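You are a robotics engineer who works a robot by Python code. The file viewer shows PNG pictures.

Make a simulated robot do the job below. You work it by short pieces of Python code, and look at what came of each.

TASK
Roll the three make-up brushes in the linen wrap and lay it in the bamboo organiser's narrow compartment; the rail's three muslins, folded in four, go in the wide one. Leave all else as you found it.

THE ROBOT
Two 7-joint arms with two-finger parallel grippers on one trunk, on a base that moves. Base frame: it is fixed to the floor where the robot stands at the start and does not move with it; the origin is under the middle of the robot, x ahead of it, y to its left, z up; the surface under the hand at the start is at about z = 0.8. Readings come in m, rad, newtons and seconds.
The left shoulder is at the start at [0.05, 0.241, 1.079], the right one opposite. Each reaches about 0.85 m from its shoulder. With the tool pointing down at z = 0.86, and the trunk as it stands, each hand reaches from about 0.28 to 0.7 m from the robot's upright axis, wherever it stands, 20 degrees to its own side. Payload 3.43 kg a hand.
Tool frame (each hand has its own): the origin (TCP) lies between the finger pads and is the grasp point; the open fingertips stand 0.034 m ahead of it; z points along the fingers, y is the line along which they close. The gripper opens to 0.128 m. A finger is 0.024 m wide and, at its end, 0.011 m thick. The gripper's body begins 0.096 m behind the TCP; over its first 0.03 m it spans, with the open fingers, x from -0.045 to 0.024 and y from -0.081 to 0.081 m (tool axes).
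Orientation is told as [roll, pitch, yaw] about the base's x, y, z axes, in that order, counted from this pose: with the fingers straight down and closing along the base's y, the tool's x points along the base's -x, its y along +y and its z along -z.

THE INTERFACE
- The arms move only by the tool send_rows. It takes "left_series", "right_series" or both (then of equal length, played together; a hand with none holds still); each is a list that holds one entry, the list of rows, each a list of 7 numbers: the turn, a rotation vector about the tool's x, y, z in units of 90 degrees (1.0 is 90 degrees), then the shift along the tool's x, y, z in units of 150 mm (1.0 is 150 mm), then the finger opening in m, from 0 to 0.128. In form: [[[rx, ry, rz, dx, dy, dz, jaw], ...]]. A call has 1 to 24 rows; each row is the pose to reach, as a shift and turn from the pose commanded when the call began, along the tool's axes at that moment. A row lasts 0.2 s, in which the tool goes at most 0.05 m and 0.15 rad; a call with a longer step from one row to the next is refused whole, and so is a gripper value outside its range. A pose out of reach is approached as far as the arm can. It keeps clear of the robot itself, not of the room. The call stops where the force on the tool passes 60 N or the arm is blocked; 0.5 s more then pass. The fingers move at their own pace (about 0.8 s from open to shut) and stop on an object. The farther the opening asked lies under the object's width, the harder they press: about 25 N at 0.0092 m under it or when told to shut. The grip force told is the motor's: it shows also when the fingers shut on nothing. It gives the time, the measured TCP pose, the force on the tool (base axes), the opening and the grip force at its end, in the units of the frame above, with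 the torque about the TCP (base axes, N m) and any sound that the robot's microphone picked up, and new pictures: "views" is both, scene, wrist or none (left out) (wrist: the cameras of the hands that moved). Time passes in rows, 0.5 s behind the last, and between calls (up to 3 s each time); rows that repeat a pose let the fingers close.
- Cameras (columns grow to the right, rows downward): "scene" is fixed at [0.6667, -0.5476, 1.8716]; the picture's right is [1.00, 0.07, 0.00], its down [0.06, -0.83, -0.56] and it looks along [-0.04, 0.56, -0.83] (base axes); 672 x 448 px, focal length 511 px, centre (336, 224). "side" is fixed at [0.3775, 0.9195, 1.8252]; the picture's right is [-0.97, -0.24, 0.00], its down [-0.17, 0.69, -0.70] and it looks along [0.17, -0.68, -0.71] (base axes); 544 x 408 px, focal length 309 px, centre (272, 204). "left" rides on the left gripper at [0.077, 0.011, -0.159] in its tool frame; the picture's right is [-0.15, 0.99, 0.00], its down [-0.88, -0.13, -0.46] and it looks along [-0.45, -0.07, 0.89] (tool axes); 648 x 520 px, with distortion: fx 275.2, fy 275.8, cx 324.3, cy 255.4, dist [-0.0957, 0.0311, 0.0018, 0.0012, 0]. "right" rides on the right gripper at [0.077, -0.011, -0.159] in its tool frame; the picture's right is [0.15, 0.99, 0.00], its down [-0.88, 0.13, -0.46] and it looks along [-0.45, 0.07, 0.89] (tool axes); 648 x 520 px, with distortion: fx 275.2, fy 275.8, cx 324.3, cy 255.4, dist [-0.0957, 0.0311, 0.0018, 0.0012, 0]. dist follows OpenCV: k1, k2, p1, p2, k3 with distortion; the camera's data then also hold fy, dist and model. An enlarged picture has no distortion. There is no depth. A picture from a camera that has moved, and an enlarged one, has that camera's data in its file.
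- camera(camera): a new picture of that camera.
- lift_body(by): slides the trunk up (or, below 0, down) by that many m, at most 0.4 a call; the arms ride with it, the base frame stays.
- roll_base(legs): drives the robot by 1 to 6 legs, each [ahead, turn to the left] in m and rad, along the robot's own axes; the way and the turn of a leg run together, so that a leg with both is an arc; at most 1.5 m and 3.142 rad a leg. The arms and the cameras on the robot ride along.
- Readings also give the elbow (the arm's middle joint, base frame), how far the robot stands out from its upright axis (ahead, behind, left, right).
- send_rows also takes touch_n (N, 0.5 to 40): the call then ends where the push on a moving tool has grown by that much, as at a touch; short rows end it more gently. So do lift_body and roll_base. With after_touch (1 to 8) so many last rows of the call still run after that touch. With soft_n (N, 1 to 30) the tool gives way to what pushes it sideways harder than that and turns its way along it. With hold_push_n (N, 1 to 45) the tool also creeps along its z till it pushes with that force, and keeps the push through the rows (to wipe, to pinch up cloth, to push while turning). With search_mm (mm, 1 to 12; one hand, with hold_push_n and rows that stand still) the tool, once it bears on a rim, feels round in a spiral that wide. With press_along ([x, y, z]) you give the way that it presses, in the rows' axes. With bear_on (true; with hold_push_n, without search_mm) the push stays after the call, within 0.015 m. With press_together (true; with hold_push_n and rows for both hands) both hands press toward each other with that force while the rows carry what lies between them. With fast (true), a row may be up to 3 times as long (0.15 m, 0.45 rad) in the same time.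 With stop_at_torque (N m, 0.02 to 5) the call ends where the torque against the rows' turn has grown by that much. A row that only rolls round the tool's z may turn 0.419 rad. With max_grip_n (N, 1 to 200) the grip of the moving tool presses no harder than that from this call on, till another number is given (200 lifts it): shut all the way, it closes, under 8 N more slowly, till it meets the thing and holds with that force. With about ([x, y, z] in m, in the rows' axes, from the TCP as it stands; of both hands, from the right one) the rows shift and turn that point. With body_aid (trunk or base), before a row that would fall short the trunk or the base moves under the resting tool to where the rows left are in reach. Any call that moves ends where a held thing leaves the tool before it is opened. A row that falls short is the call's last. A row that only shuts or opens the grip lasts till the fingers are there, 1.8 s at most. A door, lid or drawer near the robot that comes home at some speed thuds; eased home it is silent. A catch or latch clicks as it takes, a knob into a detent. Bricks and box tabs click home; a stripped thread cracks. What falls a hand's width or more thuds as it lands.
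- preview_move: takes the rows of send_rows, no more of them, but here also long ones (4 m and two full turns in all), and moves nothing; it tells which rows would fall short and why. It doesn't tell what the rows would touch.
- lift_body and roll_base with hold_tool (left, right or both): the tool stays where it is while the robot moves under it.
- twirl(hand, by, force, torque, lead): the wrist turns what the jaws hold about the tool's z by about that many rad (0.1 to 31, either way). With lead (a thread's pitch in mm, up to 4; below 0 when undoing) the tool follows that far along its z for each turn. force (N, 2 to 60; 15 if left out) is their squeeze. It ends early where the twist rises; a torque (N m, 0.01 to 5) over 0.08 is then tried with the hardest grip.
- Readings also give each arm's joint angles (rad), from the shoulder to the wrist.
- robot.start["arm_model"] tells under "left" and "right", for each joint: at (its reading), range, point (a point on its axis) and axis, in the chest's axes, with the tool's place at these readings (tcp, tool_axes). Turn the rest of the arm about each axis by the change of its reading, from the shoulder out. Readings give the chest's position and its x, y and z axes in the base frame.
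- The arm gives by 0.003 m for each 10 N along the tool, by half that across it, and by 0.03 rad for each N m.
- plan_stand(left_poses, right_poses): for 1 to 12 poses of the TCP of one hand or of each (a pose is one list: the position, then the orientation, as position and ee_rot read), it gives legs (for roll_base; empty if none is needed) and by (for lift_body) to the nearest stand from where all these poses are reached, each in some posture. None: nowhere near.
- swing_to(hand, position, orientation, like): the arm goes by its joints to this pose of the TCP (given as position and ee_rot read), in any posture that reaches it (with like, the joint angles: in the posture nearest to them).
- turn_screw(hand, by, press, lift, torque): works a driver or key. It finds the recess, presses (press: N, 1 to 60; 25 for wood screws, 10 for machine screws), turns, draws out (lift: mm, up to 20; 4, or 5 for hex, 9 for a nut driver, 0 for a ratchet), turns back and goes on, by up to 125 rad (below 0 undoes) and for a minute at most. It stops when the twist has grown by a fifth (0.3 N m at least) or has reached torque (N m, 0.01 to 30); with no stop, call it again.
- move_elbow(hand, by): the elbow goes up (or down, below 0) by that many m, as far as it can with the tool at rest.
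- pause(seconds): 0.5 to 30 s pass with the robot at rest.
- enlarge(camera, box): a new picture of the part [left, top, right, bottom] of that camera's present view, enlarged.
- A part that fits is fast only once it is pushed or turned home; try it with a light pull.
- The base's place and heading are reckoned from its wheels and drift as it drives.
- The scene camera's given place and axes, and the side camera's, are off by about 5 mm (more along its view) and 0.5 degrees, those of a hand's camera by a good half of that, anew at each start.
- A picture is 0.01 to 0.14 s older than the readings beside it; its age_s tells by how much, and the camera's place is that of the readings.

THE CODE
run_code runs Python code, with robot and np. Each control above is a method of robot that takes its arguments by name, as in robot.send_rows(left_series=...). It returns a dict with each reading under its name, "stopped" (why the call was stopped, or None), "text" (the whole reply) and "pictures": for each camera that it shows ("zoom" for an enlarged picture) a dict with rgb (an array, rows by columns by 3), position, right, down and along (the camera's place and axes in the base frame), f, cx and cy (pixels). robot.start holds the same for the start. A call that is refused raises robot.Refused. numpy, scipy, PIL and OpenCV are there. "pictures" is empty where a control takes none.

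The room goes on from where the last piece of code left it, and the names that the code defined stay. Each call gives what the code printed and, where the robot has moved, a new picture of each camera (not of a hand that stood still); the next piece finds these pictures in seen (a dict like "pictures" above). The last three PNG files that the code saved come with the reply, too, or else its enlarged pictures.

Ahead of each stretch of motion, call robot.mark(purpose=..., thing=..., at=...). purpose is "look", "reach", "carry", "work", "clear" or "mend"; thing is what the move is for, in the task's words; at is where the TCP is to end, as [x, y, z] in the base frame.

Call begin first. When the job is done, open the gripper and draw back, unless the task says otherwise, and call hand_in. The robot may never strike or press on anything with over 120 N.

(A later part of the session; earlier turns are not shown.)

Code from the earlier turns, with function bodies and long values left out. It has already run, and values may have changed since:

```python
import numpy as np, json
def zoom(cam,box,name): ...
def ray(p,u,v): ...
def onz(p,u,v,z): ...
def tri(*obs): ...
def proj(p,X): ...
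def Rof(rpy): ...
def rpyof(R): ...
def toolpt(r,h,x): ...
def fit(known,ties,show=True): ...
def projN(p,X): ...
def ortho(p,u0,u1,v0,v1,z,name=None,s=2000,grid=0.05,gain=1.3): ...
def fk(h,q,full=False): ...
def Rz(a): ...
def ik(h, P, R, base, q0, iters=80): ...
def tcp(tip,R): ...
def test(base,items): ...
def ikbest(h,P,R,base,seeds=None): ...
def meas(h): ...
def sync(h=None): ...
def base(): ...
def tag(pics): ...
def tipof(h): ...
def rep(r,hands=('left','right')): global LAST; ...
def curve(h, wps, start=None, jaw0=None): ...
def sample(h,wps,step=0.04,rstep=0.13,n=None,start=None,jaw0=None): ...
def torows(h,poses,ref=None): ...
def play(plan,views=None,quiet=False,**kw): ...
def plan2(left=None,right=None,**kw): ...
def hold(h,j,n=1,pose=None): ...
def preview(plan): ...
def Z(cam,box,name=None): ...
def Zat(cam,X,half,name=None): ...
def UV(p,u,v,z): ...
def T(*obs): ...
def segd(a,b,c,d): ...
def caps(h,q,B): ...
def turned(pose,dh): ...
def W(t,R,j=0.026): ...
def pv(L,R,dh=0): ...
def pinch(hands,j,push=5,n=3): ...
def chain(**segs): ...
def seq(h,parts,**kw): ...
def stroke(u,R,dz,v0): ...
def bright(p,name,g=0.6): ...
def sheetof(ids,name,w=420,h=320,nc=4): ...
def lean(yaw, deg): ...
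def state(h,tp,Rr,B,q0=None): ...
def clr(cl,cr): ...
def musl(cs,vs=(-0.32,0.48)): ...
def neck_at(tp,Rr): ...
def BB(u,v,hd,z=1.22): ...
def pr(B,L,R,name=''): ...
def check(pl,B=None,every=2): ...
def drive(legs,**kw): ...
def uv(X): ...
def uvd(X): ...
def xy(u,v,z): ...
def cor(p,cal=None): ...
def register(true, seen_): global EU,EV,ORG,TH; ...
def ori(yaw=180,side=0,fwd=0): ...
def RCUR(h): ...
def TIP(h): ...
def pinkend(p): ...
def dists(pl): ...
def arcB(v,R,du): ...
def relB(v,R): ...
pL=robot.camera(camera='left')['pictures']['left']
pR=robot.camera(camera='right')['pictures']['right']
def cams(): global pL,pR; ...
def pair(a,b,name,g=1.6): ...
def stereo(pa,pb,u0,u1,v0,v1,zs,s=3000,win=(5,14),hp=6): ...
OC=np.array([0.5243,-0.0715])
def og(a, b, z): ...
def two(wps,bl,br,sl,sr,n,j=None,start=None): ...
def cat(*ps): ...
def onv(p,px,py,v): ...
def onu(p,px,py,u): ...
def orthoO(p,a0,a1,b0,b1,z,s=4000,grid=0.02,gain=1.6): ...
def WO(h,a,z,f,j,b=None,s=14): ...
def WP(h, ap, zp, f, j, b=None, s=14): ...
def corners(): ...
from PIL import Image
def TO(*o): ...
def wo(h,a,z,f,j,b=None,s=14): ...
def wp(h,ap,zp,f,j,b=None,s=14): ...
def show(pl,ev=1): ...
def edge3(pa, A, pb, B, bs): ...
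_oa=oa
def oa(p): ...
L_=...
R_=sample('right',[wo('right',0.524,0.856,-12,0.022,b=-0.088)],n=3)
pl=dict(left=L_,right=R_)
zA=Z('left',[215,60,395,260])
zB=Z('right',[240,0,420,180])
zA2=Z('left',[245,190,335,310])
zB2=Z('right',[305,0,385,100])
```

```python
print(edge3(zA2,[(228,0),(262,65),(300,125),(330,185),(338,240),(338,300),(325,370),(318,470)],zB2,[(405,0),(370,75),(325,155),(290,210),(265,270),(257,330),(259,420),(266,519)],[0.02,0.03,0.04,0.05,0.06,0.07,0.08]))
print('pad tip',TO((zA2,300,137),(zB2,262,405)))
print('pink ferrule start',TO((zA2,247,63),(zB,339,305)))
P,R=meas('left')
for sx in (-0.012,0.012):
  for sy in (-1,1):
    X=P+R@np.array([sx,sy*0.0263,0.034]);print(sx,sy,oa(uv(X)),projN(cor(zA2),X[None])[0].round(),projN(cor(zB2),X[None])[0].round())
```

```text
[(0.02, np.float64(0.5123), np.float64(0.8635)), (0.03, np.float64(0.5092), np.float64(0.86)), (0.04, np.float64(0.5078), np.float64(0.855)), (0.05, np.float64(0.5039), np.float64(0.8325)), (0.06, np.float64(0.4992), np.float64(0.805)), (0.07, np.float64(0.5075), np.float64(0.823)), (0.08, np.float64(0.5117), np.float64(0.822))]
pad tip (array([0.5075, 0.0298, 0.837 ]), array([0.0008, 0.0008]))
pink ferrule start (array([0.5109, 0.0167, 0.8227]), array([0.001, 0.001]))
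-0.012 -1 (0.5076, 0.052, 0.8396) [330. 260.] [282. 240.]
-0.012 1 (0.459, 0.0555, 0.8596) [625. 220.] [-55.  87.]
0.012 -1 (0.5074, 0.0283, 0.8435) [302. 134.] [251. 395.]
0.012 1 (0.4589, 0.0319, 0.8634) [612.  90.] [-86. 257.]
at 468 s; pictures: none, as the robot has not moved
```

```python
L_=[WP('left',0.508,0.838,-24,0.040,s=12),WP('left',0.5095,0.8355,-26,0.026,s=12),WP('left',0.511,0.834,-28,0.012,s=12),WP('left',0.5115,0.8335,-28,0.0,s=12)]
L_+=[L_[-1]]*3
pl=dict(left=L_);show(pl);check(pl)
r=play(pl)
cams()
zA=Z('left',[235,60,415,300]);zB=Z('right',[240,0,420,240])
pair(zA['rgb'],zB['rgb'],'a.png',1.8)
```

```text
left (0.490 0.042 0.846|0.040) (0.498 0.042 0.841|0.026) (0.506 0.042 0.837|0.012) (0.511 0.042 0.834|0.000) (0.511 0.042 0.834|0.000) (0.511 0.042 0.834|0.000) (0.511 0.042 0.834|0.000)
N 7 clr 0.013 musl 0.085 0.103 err 0.000 0.000 margin 0.58 0.69 {'left': [1.31, 0.5, -1.69, 1.54, -1.27, 1.43, -0.59], 'right': [1.32, 0.58, -1.62, 1.83, -1.54, 1.28, -0.44]}
t 469.2 stopped None
  left tip [ 0.5088 -0.0307  0.8353] rot [28.5  9.6 99.1] F [0.1, -0.3, 1.4] w 0.0017 g 25.2 q [ 1.21  0.5  -1.55  1.54 -1.37  1.52 -0.56]
   ['left_mean force: [0.46, -0.41, 1.27]', 'right_mean force: [0.75, -0.83, -1.19]', "left joints allow a turn about the tool's z of: [2.443, -3.665]"]
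at 470 s; pictures: scene, left, side, a.png
```

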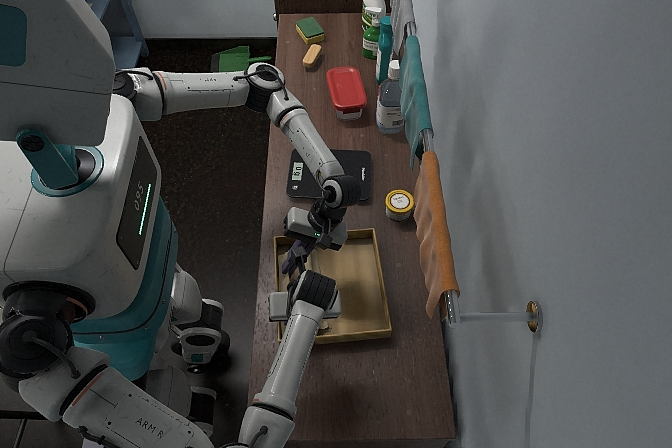

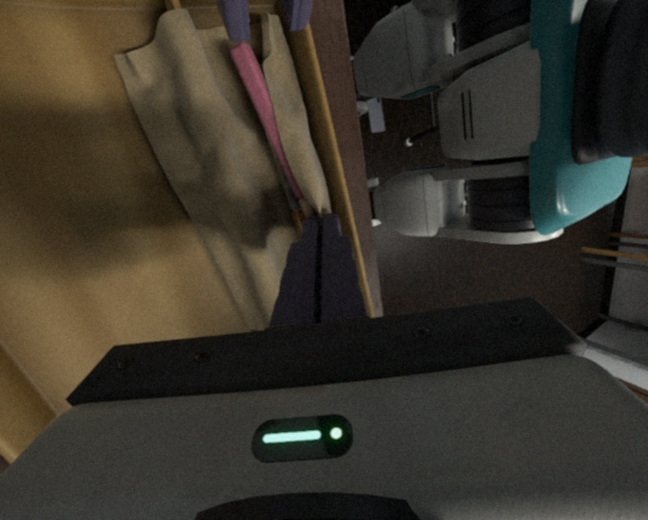

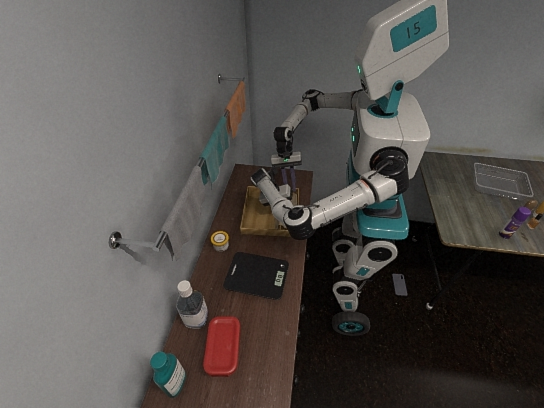

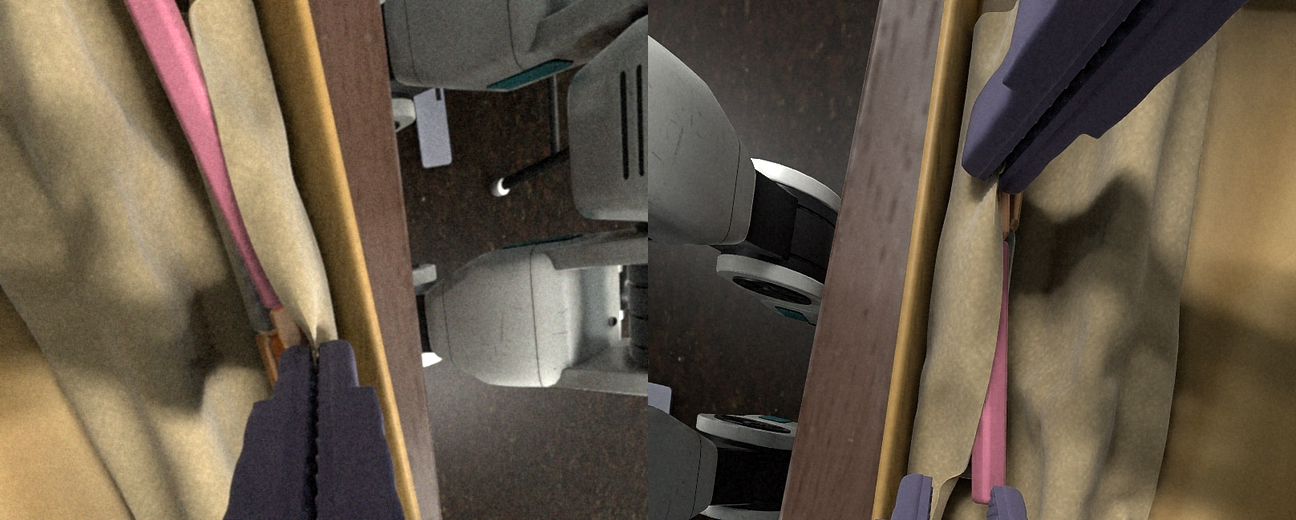

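```python
zA=Z('left',[215,0,315,100]);zB=Z('right',[275,175,365,275])
pair(zA['rgb'],zB['rgb'],'a.png',1.9)
im=np.vstack([orthoO(pL,0.47,0.62,-0.14,0.14,0.826,gain=1.9),orthoO(pR,0.47,0.62,-0.14,0.14,0.826,gain=1.7)])
Image.fromarray(im).save('b.png')
```

```text
at 470 s; pictures: a.png, b.png
```

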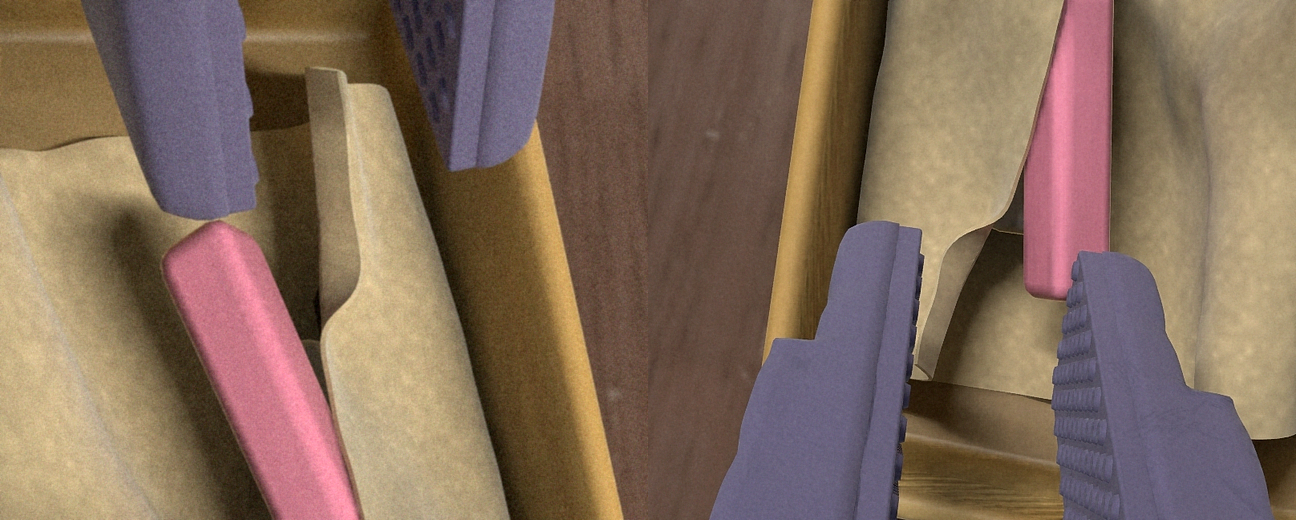

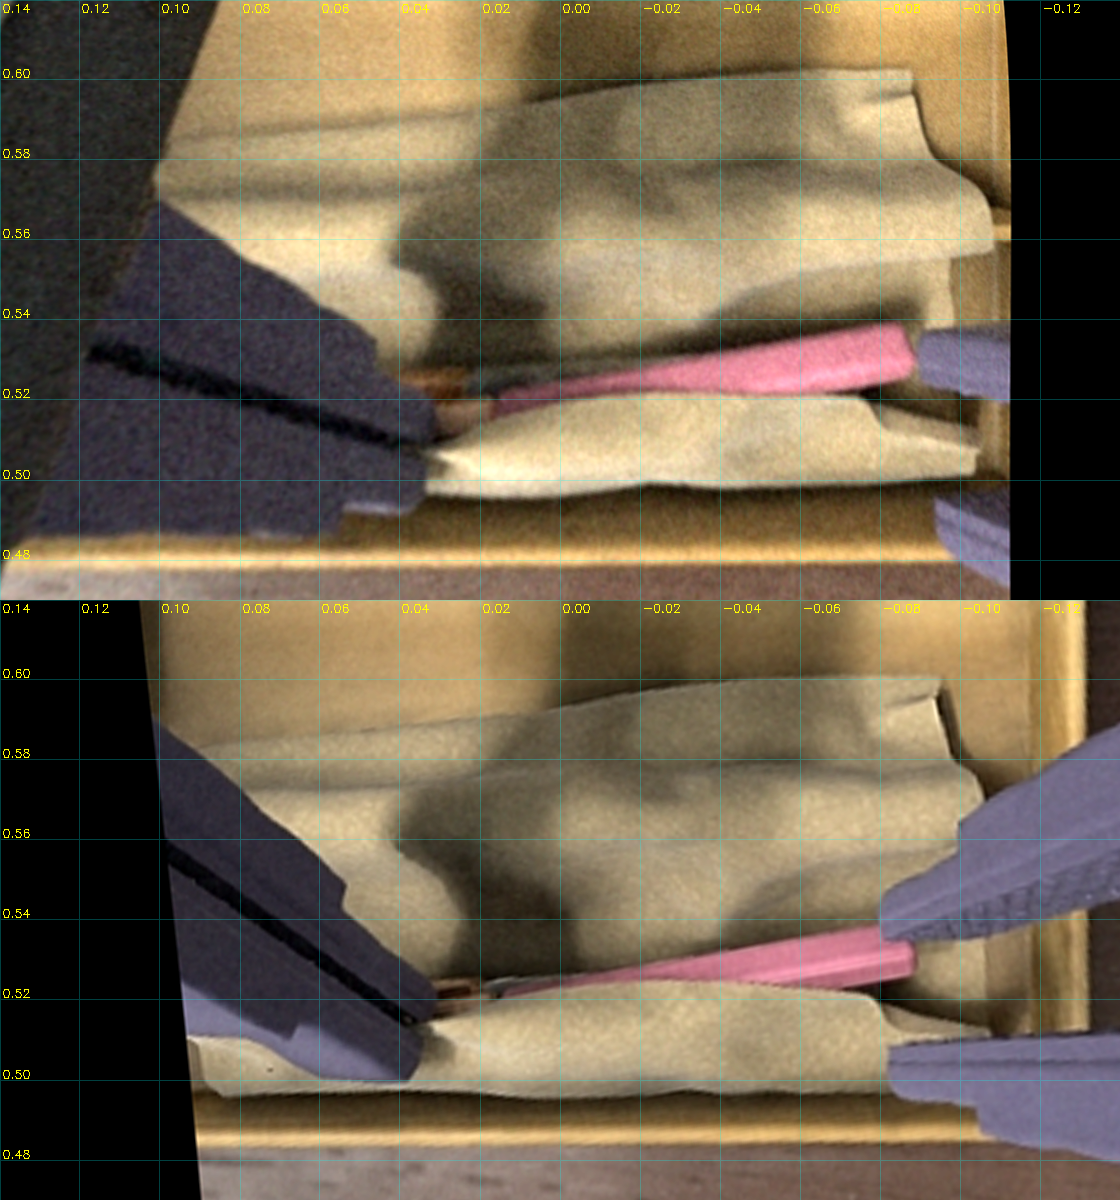

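```python
print('crease end',TO((zA,307,68),(zB,283,380)))
print('corner',TO((zA,344,71),(zB,267,365)))
print('curl',TO((zA,360,270),(zB,300,250)))
print('edge',TO((zA,324,330),(zB,357,213)))
print('pink end',TO((zA,220,222),(zB,380,292)))
print('black end',TO((zA,312,341),(zB,362,232)))
print('rim',[oa(UV(zB,x,y,0.8395)) for x,y in [(166,0),(200,0),(118,340),(152,340)]])
```

```text
crease end (array([ 0.5135, -0.106 ,  0.8267]), array([0.0011, 0.0011]))
corner (array([ 0.5112, -0.1028,  0.8324]), array([0.0013, 0.0013]))
curl (array([ 0.5123, -0.084 ,  0.8242]), array([0.001, 0.001]))
edge (array([ 0.5211, -0.0759,  0.8277]), array([0.001, 0.001]))
pink end (array([ 0.5284, -0.0897,  0.8234]), array([0.0009, 0.0009]))
black end (array([ 0.5207, -0.0788,  0.8185]), array([0.0021, 0.0021]))
rim [(0.488, -0.0492, 0.8395), (0.4933, -0.0483, 0.8395), (0.4884, -0.1032, 0.8395), (0.494, -0.1021, 0.8395)]
at 470 s; pictures: none, as the robot has not moved
```

```python
bR=-0.1045
R_=sample('right',[wo('right',0.5160,0.846,-12,0.016,b=-0.102,s=10),wo('right',0.5145,0.834,-12,0.016,s=9),wo('right',0.5145,0.8185,-12,0.016,s=9)],n=6)
R_+=hold('right',0.016,1,pose=R_[-1][:2])+hold('right',0.0,3,pose=R_[-1][:2])
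pl=dict(right=R_);show(pl);check(pl)
robot.mark(purpose='reach',thing='linen wrap',at=[float(x) for x in R_[-1][0]])
r=play(pl)
cams()
zA=Z('left',[200,0,360,160]);zB=Z('right',[250,100,410,260])
pair(zA['rgb'],zB['rgb'],'a.png',1.8)
```

```text
right (0.521 -0.093 0.854|0.020) (0.517 -0.100 0.849|0.018) (0.515 -0.103 0.842|0.016) (0.514 -0.104 0.832|0.016) (0.514 -0.104 0.822|0.016) (0.514 -0.104 0.819|0.016) (0.514 -0.104 0.819|0.016) (0.514 -0.104 0.819|0.000) (0.514 -0.104 0.819|0.000) (0.514 -0.104 0.819|0.000)
N 10 clr 0.026 musl 0.085 0.106 err 0.000 0.000 margin 0.57 0.67 {'left': [1.31, 0.5, -1.69, 1.54, -1.27, 1.43, -0.59], 'right': [1.27, 0.56, -1.66, 1.81, -1.63, 1.3, -0.41]}
t 472.7 stopped None
  right tip [ 0.5229 -0.1783  0.8188] rot [-11.    9.7 -80.2] F [0.1, -0.5, -1.7] w 0.0014 g 25.4 q [ 1.19  0.56 -1.56  1.81 -1.68  1.38 -0.41]
   ['left_mean force: [0.07, -0.38, 0.98]', 'right_mean force: [0.11, -0.48, -1.76]', "right joints allow a turn about the tool's z of: [3.665, -2.443]"]
at 473 s; pictures: scene, right, side, a.png
```

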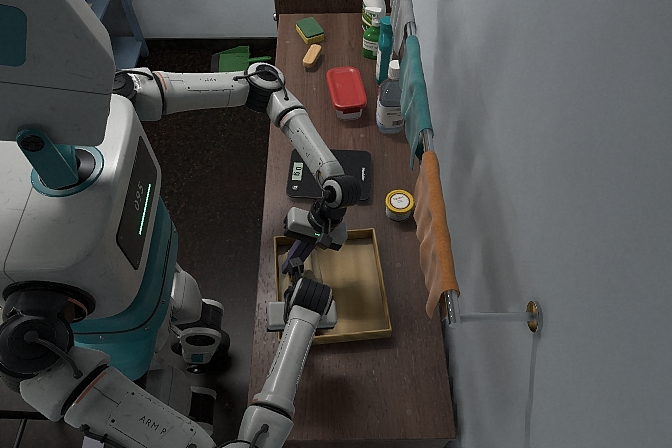

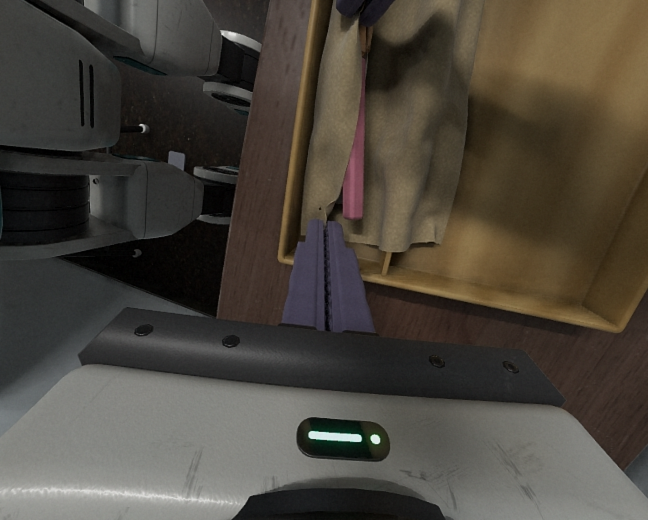

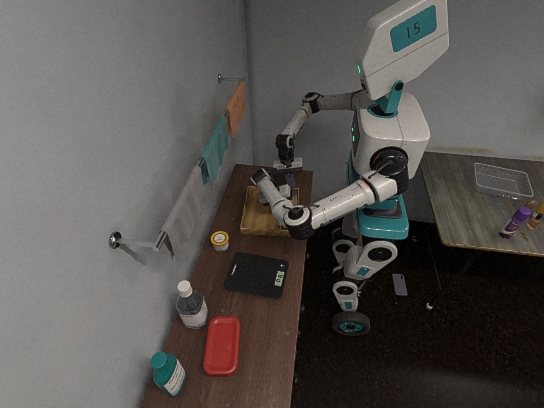

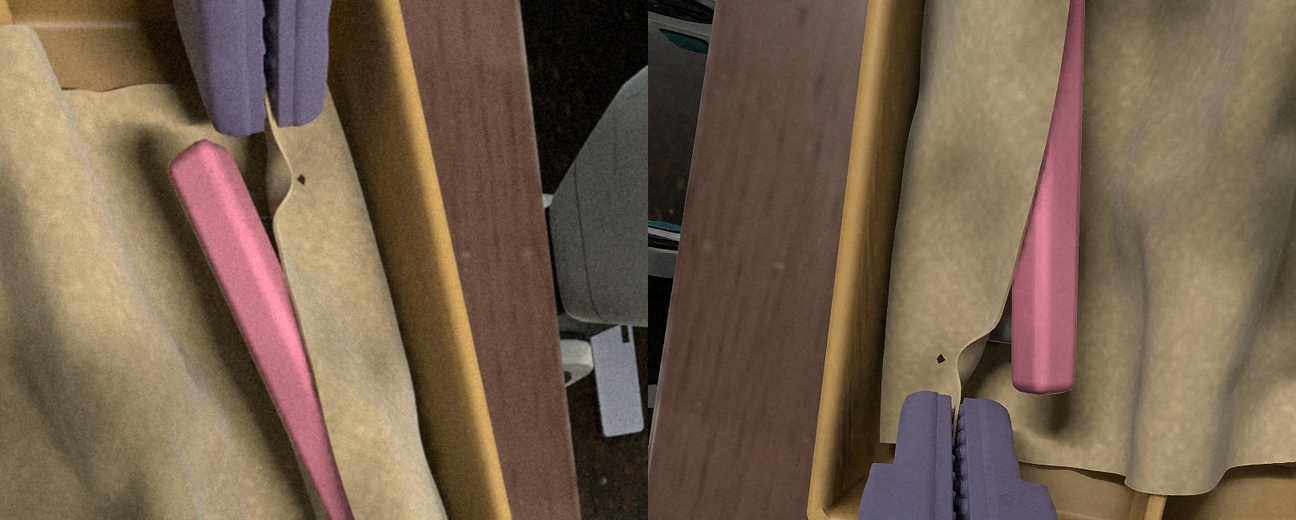

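```python
L_=sample('left',[wo('left',0.508,0.846,-20,0.0,b=0.043,s=12),wo('left',0.506,0.864,-10,0.0,b=0.045,s=13)],n=7)
R_=sample('right',[wo('right',0.510,0.836,-11,0.0,b=-0.104,s=10),wo('right',0.506,0.859,-10,0.0,b=-0.104,s=12)],n=7)
pl=dict(left=L_,right=R_);show(pl,2);check(pl)
robot.mark(purpose='work',thing='linen wrap',at=[float(x) for x in R_[-1][0]])
r=play(pl)
cams()
zA=Z('left',[190,0,400,300]);zB=Z('right',[260,0,470,300])
pair(zA['rgb'],zB['rgb'],'a.png',1.8)
def both(z=0.82,a0=0.47,a1=0.62):
    im=np.vstack([orthoO(pL,a0,a1,-0.14,0.14,z,gain=1.9),orthoO(pR,a0,a1,-0.14,0.14,z,gain=1.7)]);Image.fromarray(im).save('b.png')
both()
```

```text
left (0.510 0.042 0.836|0.000) (0.508 0.043 0.846|0.000) (0.507 0.044 0.856|0.000) (0.506 0.045 0.864|0.000) (0.506 0.045 0.864|0.000)
right (0.513 -0.104 0.823|0.000) (0.510 -0.104 0.836|0.000) (0.507 -0.104 0.850|0.000) (0.506 -0.104 0.859|0.000) (0.506 -0.104 0.859|0.000)
N 7 clr 0.018 musl 0.087 0.124 err 0.000 0.000 margin 0.53 0.57 {'left': [1.33, 0.69, -1.62, 1.99, -1.58, 1.3, -0.27], 'right': [1.34, 0.64, -1.63, 1.95, -1.6, 1.3, -0.35]}
t 474.9 stopped None
  left tip [ 0.5035 -0.0283  0.8658] rot [ 11.2  12.1 100.1] F [1.2, -0.5, 0.4] w 0.0017 g 25.2 q [ 1.27  0.68 -1.53  1.98 -1.61  1.36 -0.27]
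  right tip [ 0.5147 -0.1779  0.8594] rot [ -9.   12.4 -80.3] F [0.5, -1.5, -1.7] w 0.0014 g 25.5 q [ 1.24  0.64 -1.51  1.95 -1.66  1.39 -0.35]
   ["left joints allow a turn about the tool's z of: [2.618, -3.142]", "right joints allow a turn about the tool's z of: [3.316, -2.618]"]
at 475 s; pictures: scene, right, left, side, a.png, b.png
```

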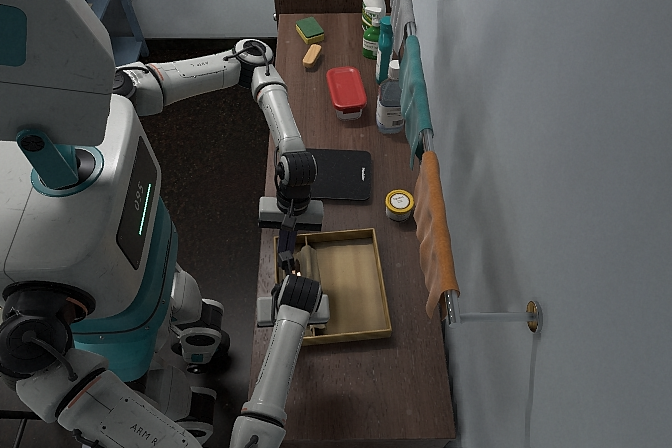

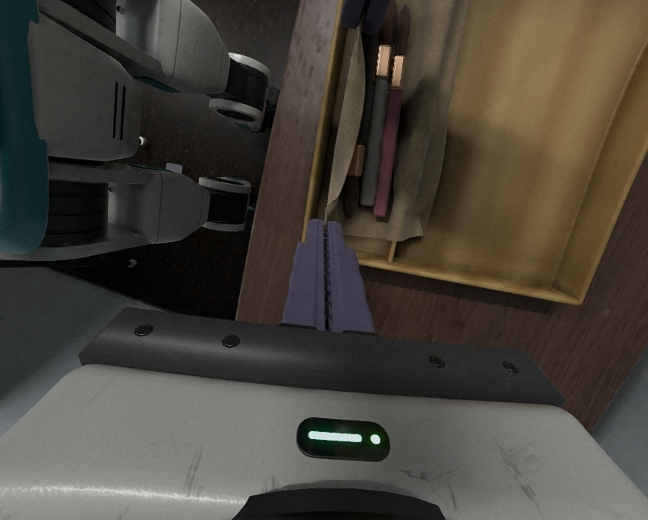

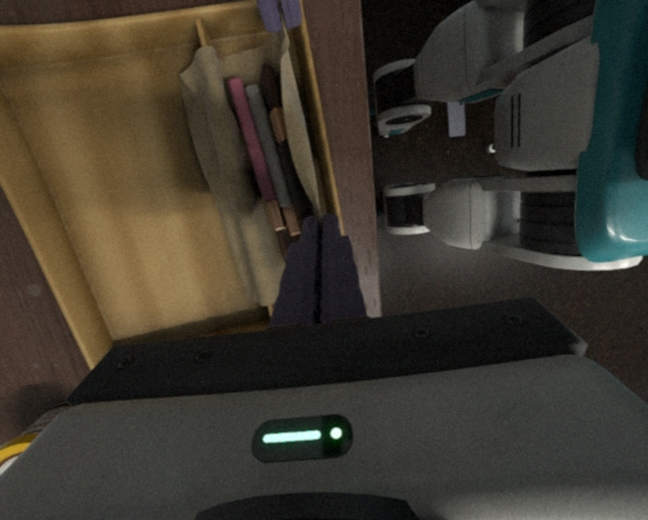

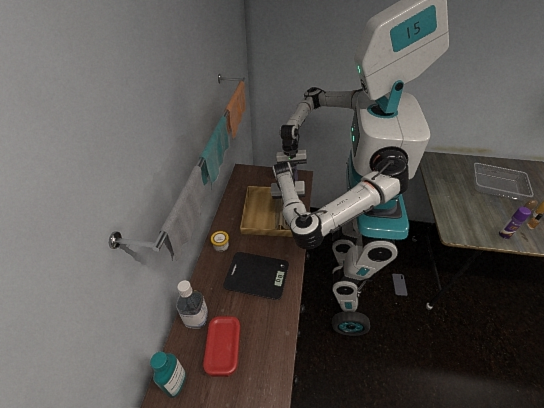

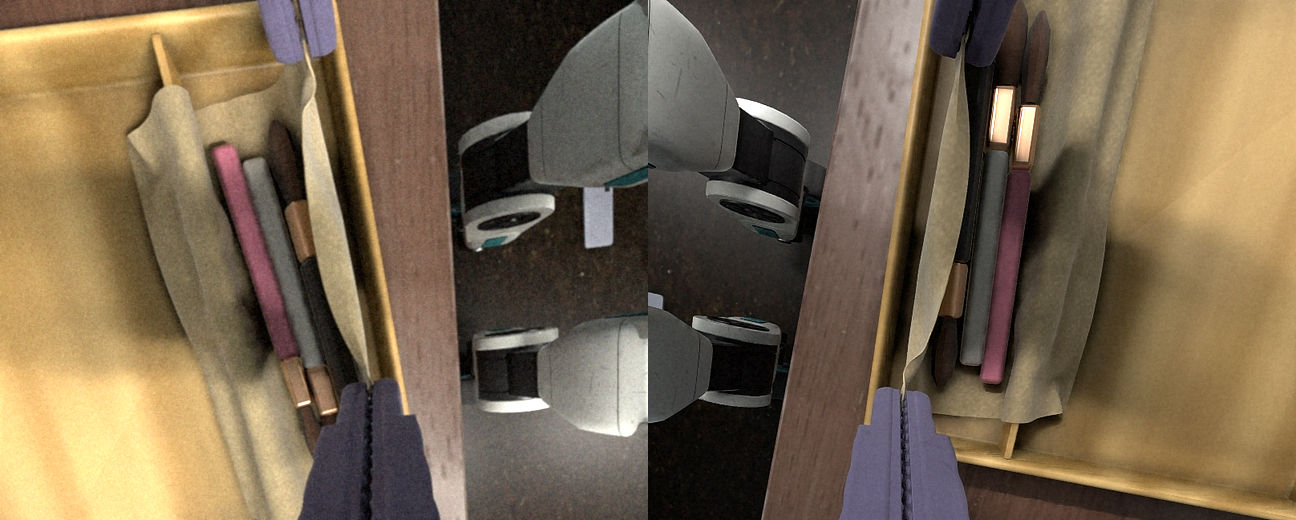

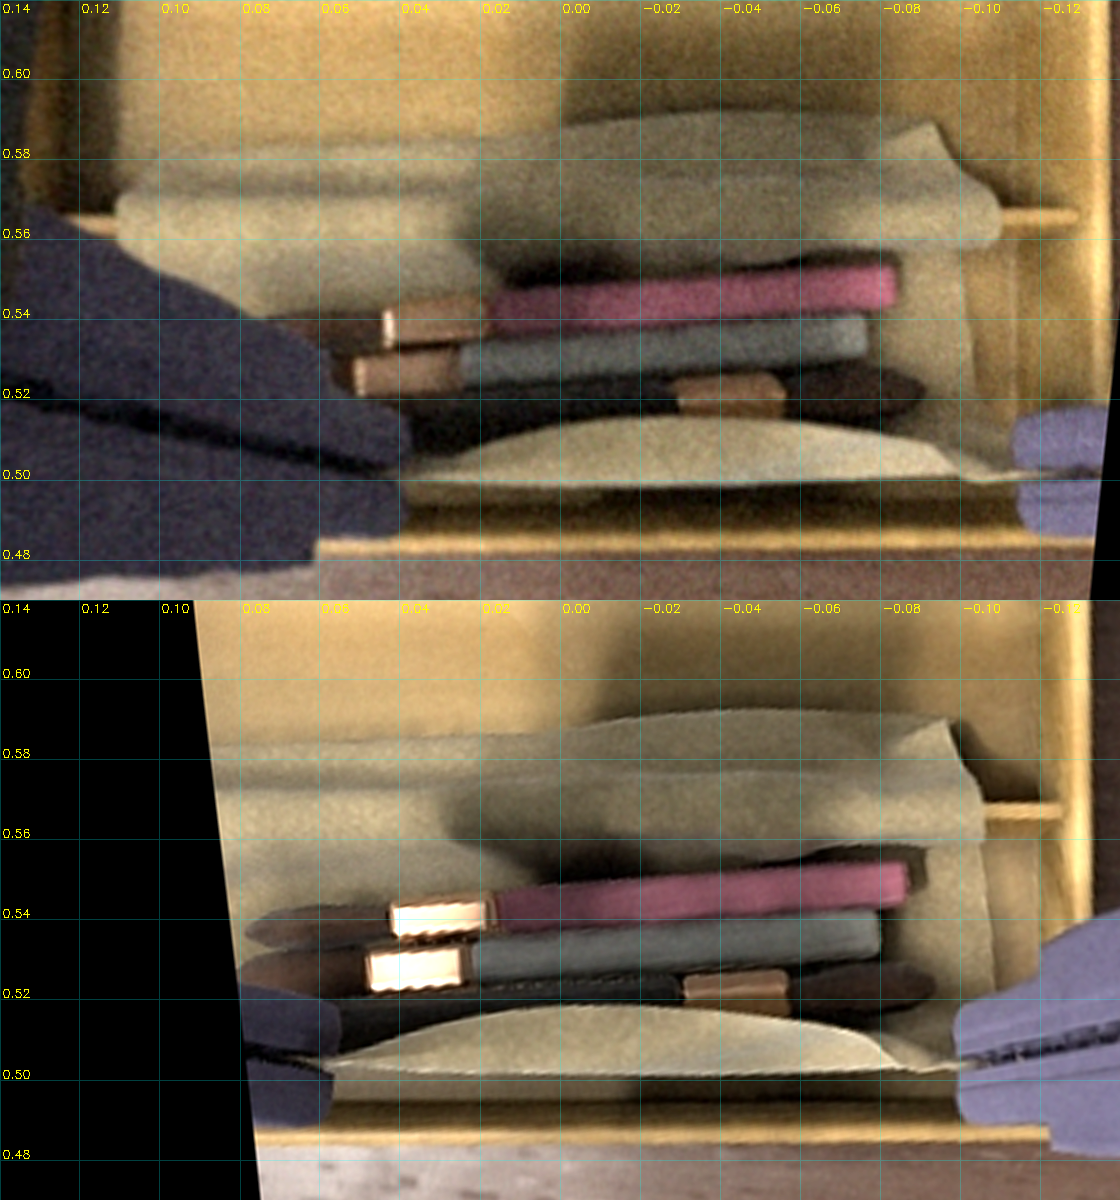

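```python
L_=sample('left',[wo('left',0.526,0.858,-9,0.0,b=0.045,s=13),wo('left',0.543,0.843,-3,0.0,b=0.045,s=13),wo('left',0.548,0.8225,3,0.0,b=0.045,s=13)],n=9)
R_=sample('right',[wo('right',0.528,0.853,-7,0.0,b=-0.104,s=11),wo('right',0.545,0.838,1,0.0,b=-0.103,s=10),wo('right',0.5495,0.8155,8,0.0,b=-0.103,s=10)],n=9)
pl=dict(left=L_,right=R_);show(pl,2);check(pl)
robot.mark(purpose='work',thing='linen wrap',at=[float(x) for x in R_[-1][0]])
r=play(pl)
cams()
zA=Z('left',[230,0,440,300]);zB=Z('right',[215,0,425,300])
pair(zA['rgb'],zB['rgb'],'a.png',1.8)
both()
```

```text
left (0.513 0.045 0.863|0.000) (0.531 0.045 0.855|0.000) (0.542 0.045 0.845|0.000) (0.547 0.045 0.833|0.000) (0.548 0.045 0.823|0.000) (0.548 0.045 0.823|0.000)
right (0.515 -0.104 0.858|0.000) (0.534 -0.104 0.850|0.000) (0.544 -0.103 0.840|0.000) (0.548 -0.103 0.827|0.000) (0.549 -0.103 0.816|0.000) (0.549 -0.103 0.816|0.000)
N 9 clr 0.021 musl 0.126 0.123 err 0.000 0.000 margin 0.50 0.49 {'left': [1.2, 0.71, -1.61, 2.01, -1.93, 1.21, -0.18], 'right': [1.24, 0.61, -1.69, 2.02, -2.08, 1.24, -0.12]}
t 477.5 stopped None
  left tip [ 0.5442 -0.0256  0.8259] rot [-1.9 13.3 99.9] F [-2.2, -1.8, 6.8] w 0.0017 g 25.0 q [ 1.22  0.71 -1.61  2.01 -1.92  1.21 -0.18]
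  right tip [ 0.5578 -0.1736  0.8159] rot [  8.9   8.9 -79.9] F [1.0, -0.8, 0.0] w 0.0014 g 25.2 q [ 1.2   0.61 -1.64  2.02 -2.1   1.27 -0.14]
   ["left joints allow a turn about the tool's z of: [2.967, -3.316]", "right joints allow a turn about the tool's z of: [3.84, -3.316]"]
at 478 s; pictures: scene, right, left, side, a.png, b.png
```

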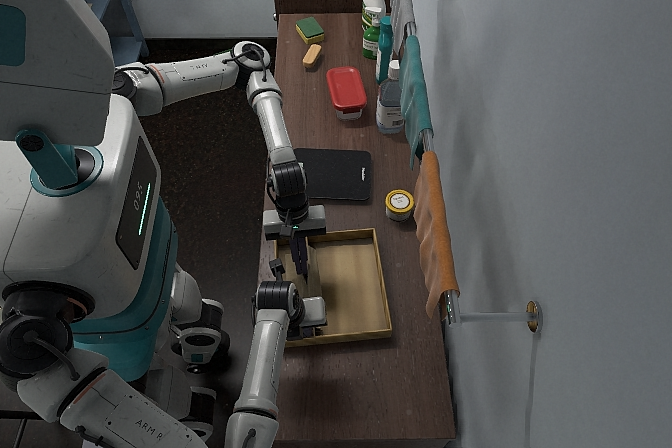

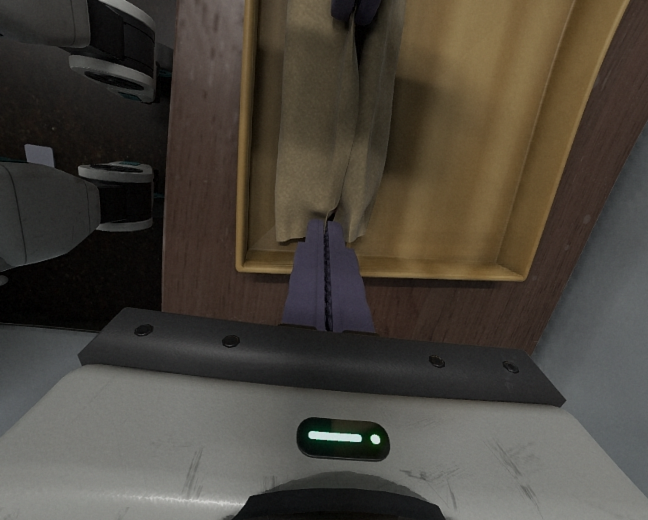

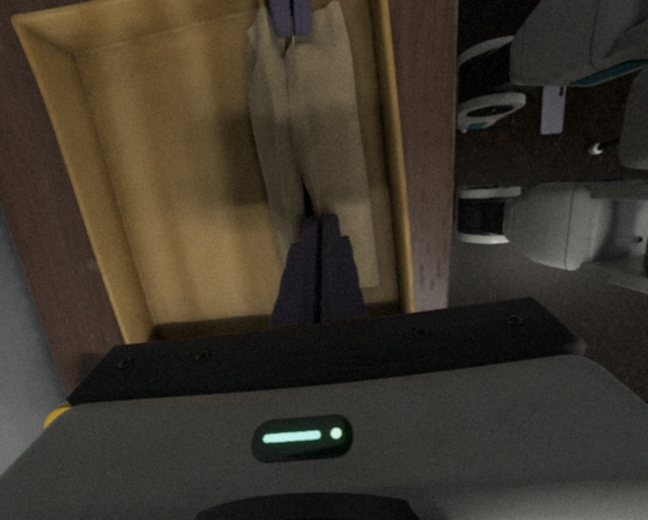

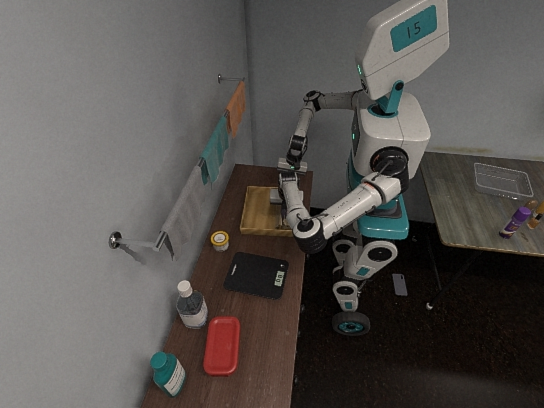

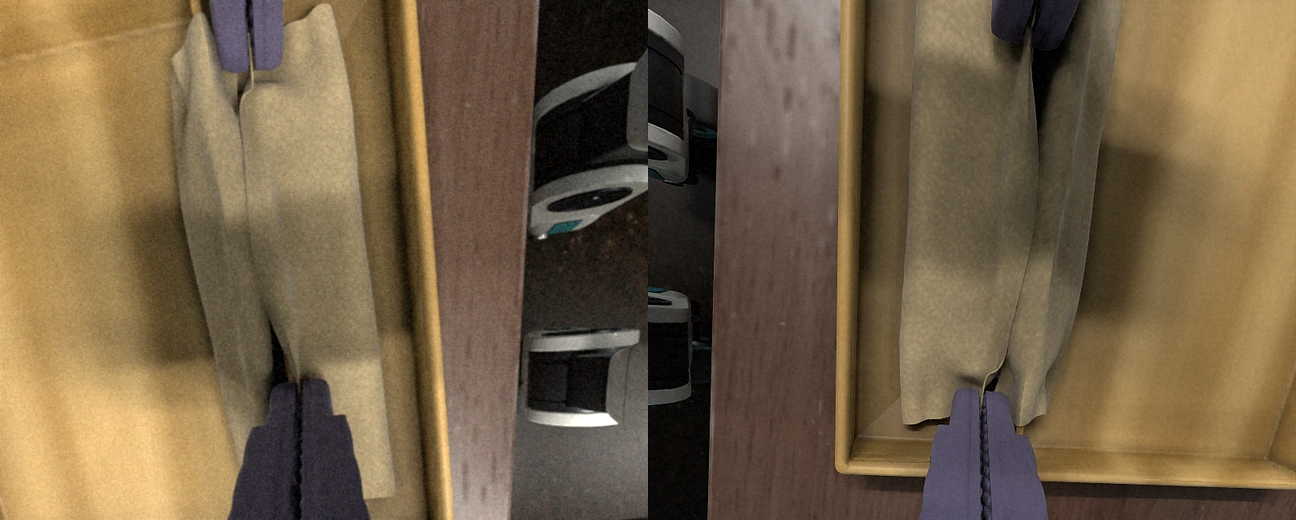

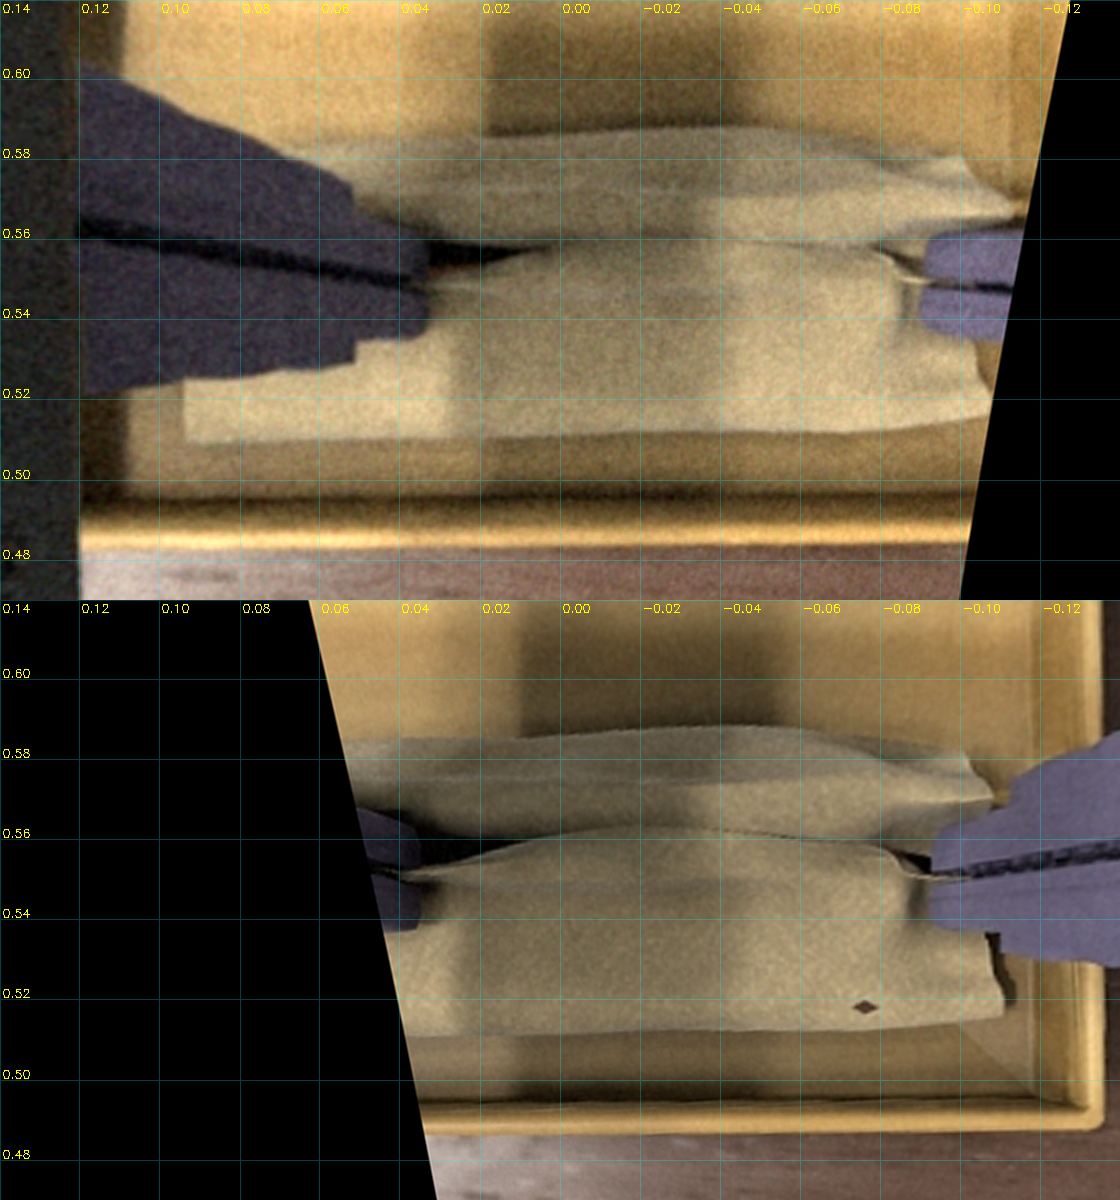

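```python
sync()
L_=[WO('left',0.546,0.828,3,0.004,b=0.045,s=13),WO('left',0.545,0.828,3,0.009,b=0.045,s=13),WO('left',0.545,0.829,3,0.009,b=0.045,s=13)]
R_=[WO('right',0.548,0.817,8,0.004,b=-0.103,s=10),WO('right',0.546,0.818,8,0.009,b=-0.103,s=10),WO('right',0.546,0.819,8,0.009,b=-0.103,s=10)]
L_+=sample('left',[wo('left',0.545,0.852,2,0.011,b=0.05,s=14),wo('left',0.558,0.872,0,0.02,b=0.10,s=16),wo('left',0.568,0.872,0,0.028,b=0.128,s=17)],n=8,start=L_[-1][:2],jaw0=0.009)
R_+=sample('right',[wo('right',0.545,0.848,6,0.011,b=-0.10,s=11),wo('right',0.558,0.862,2,0.022,b=-0.06,s=12),wo('right',0.5745,0.853,0,0.03,b=0.004,s=12)],n=8,start=R_[-1][:2],jaw0=0.009)
pl=dict(left=L_,right=R_);show(pl,2);check(pl,every=1)
robot.mark(purpose='work',thing='linen wrap',at=[float(x) for x in R_[-1][0]])
r=play(pl)
cams()
zA=Z('left',[230,0,440,260]);zB=Z('right',[215,80,425,320])
pair(zA['rgb'],zB['rgb'],'a.png',1.8)
both(0.825)
```

```text
left (0.546 0.045 0.828|0.004) (0.545 0.045 0.829|0.009) (0.545 0.051 0.854|0.012) (0.552 0.078 0.868|0.017) (0.560 0.107 0.872|0.022) (0.568 0.128 0.872|0.028) (0.568 0.128 0.872|0.028)
right (0.548 -0.103 0.817|0.004) (0.546 -0.103 0.819|0.009) (0.546 -0.098 0.851|0.013) (0.558 -0.061 0.862|0.022) (0.568 -0.022 0.860|0.027) (0.575 0.004 0.853|0.030) (0.575 0.004 0.853|0.030)
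N 11 clr 0.021 musl 0.128 0.115 err 0.000 0.000 margin 0.45 0.46 {'left': [1.23, 0.99, -1.46, 2.01, -1.65, 1.24, -0.54], 'right': [1.39, 0.27, -1.69, 1.67, -1.74, 1.22, -0.2]}
t 480.6 stopped None
  left tip [0.5583 0.0599 0.8704] rot [  1.3  16.7 100.3] F [0.6, 0.9, 1.5] w 0.0264 g 0.0 q [ 1.26  0.99 -1.5   2.01 -1.64  1.22 -0.53]
  right tip [ 0.5743 -0.0642  0.8533] rot [  1.   11.9 -80.1] F [0.5, -0.9, 0.2] w 0.03 g 0.2 q [ 1.26  0.27 -1.54  1.68 -1.84  1.34 -0.22]
   ["left joints allow a turn about the tool's z of: [2.443, -3.491]", "right joints allow a turn about the tool's z of: [3.665, -2.793]"]
at 481 s; pictures: scene, right, left, side, a.png, b.png
```

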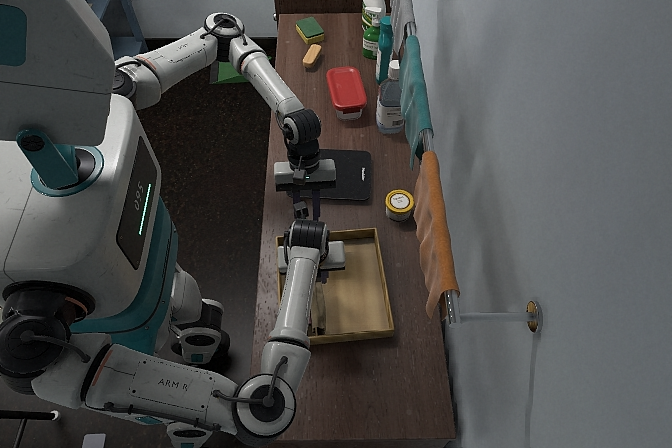

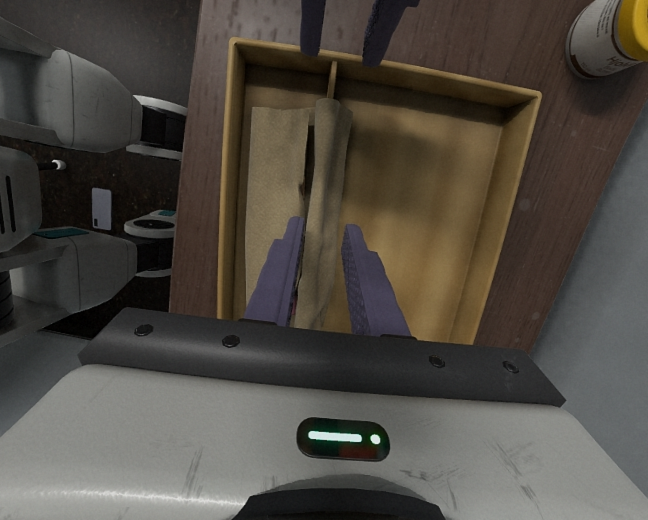

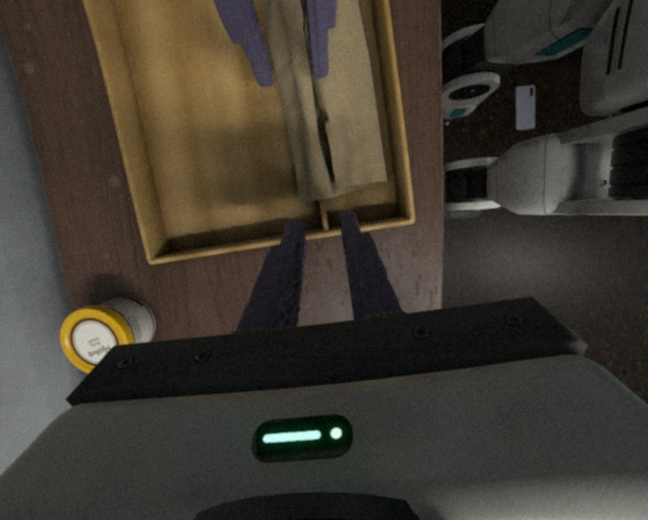

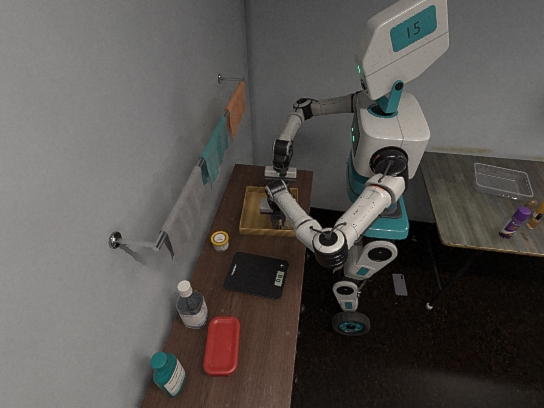

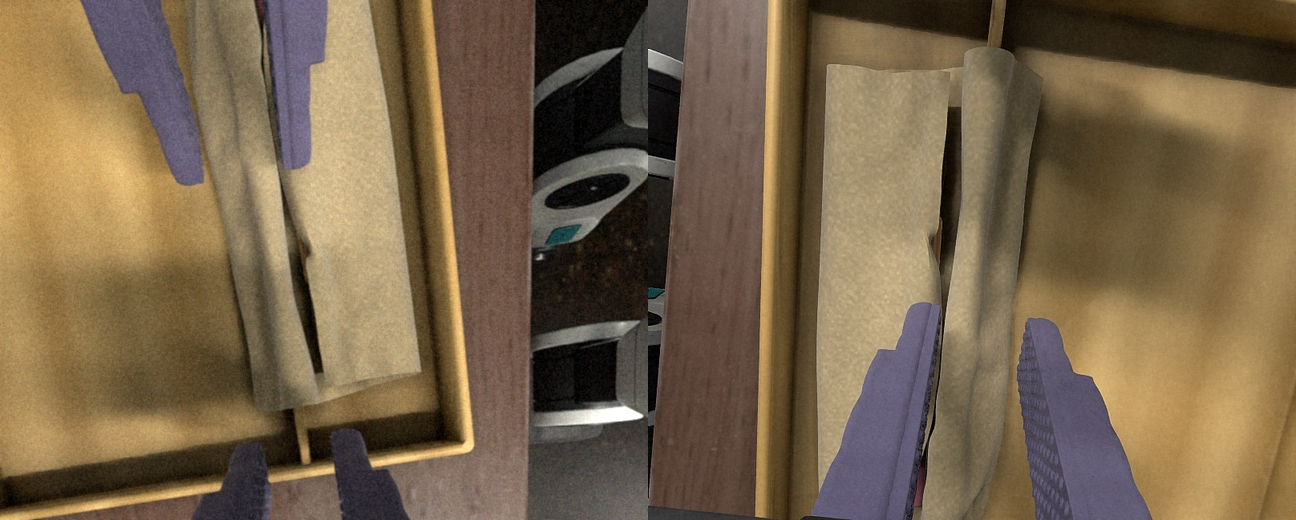

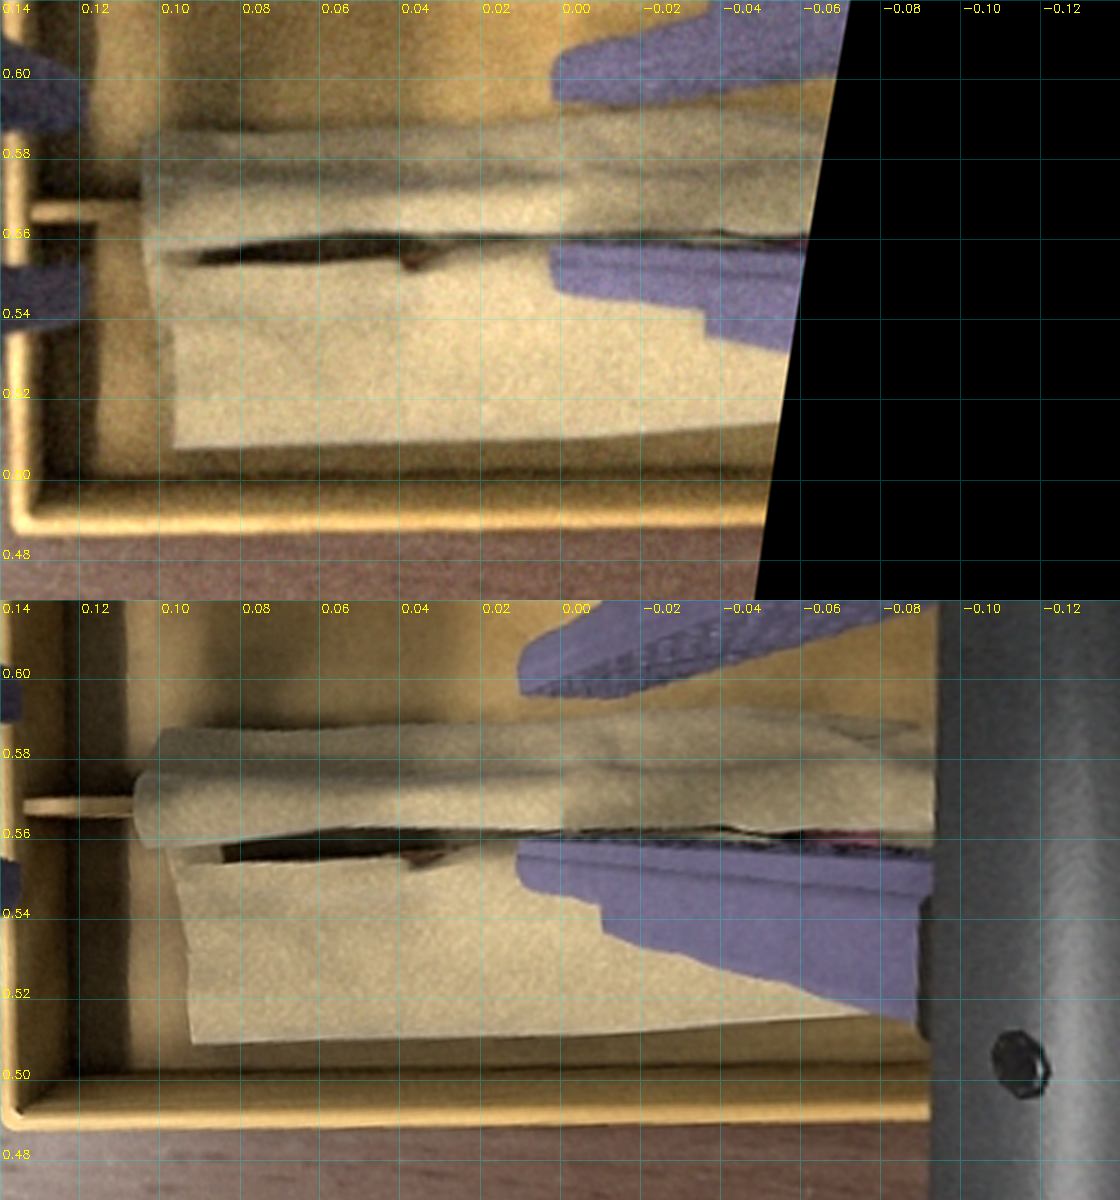

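```python
zA=Z('left',[290,70,370,210]);zB=Z('right',[275,90,355,230])
pair(zA['rgb'],zB['rgb'],'a.png',2.3)
zA2=Z('left',[270,0,350,80]);zB2=Z('right',[260,250,340,330])
pair(zA2['rgb'],zB2['rgb'],'b.png',2.3)
zs=Z('scene',[268,285,358,345]);Image.fromarray(np.clip(zs['rgb']*2.0,0,255).astype(np.uint8)).save('c.png')
```

```text
at 481 s; pictures: a.png, b.png, c.png
```

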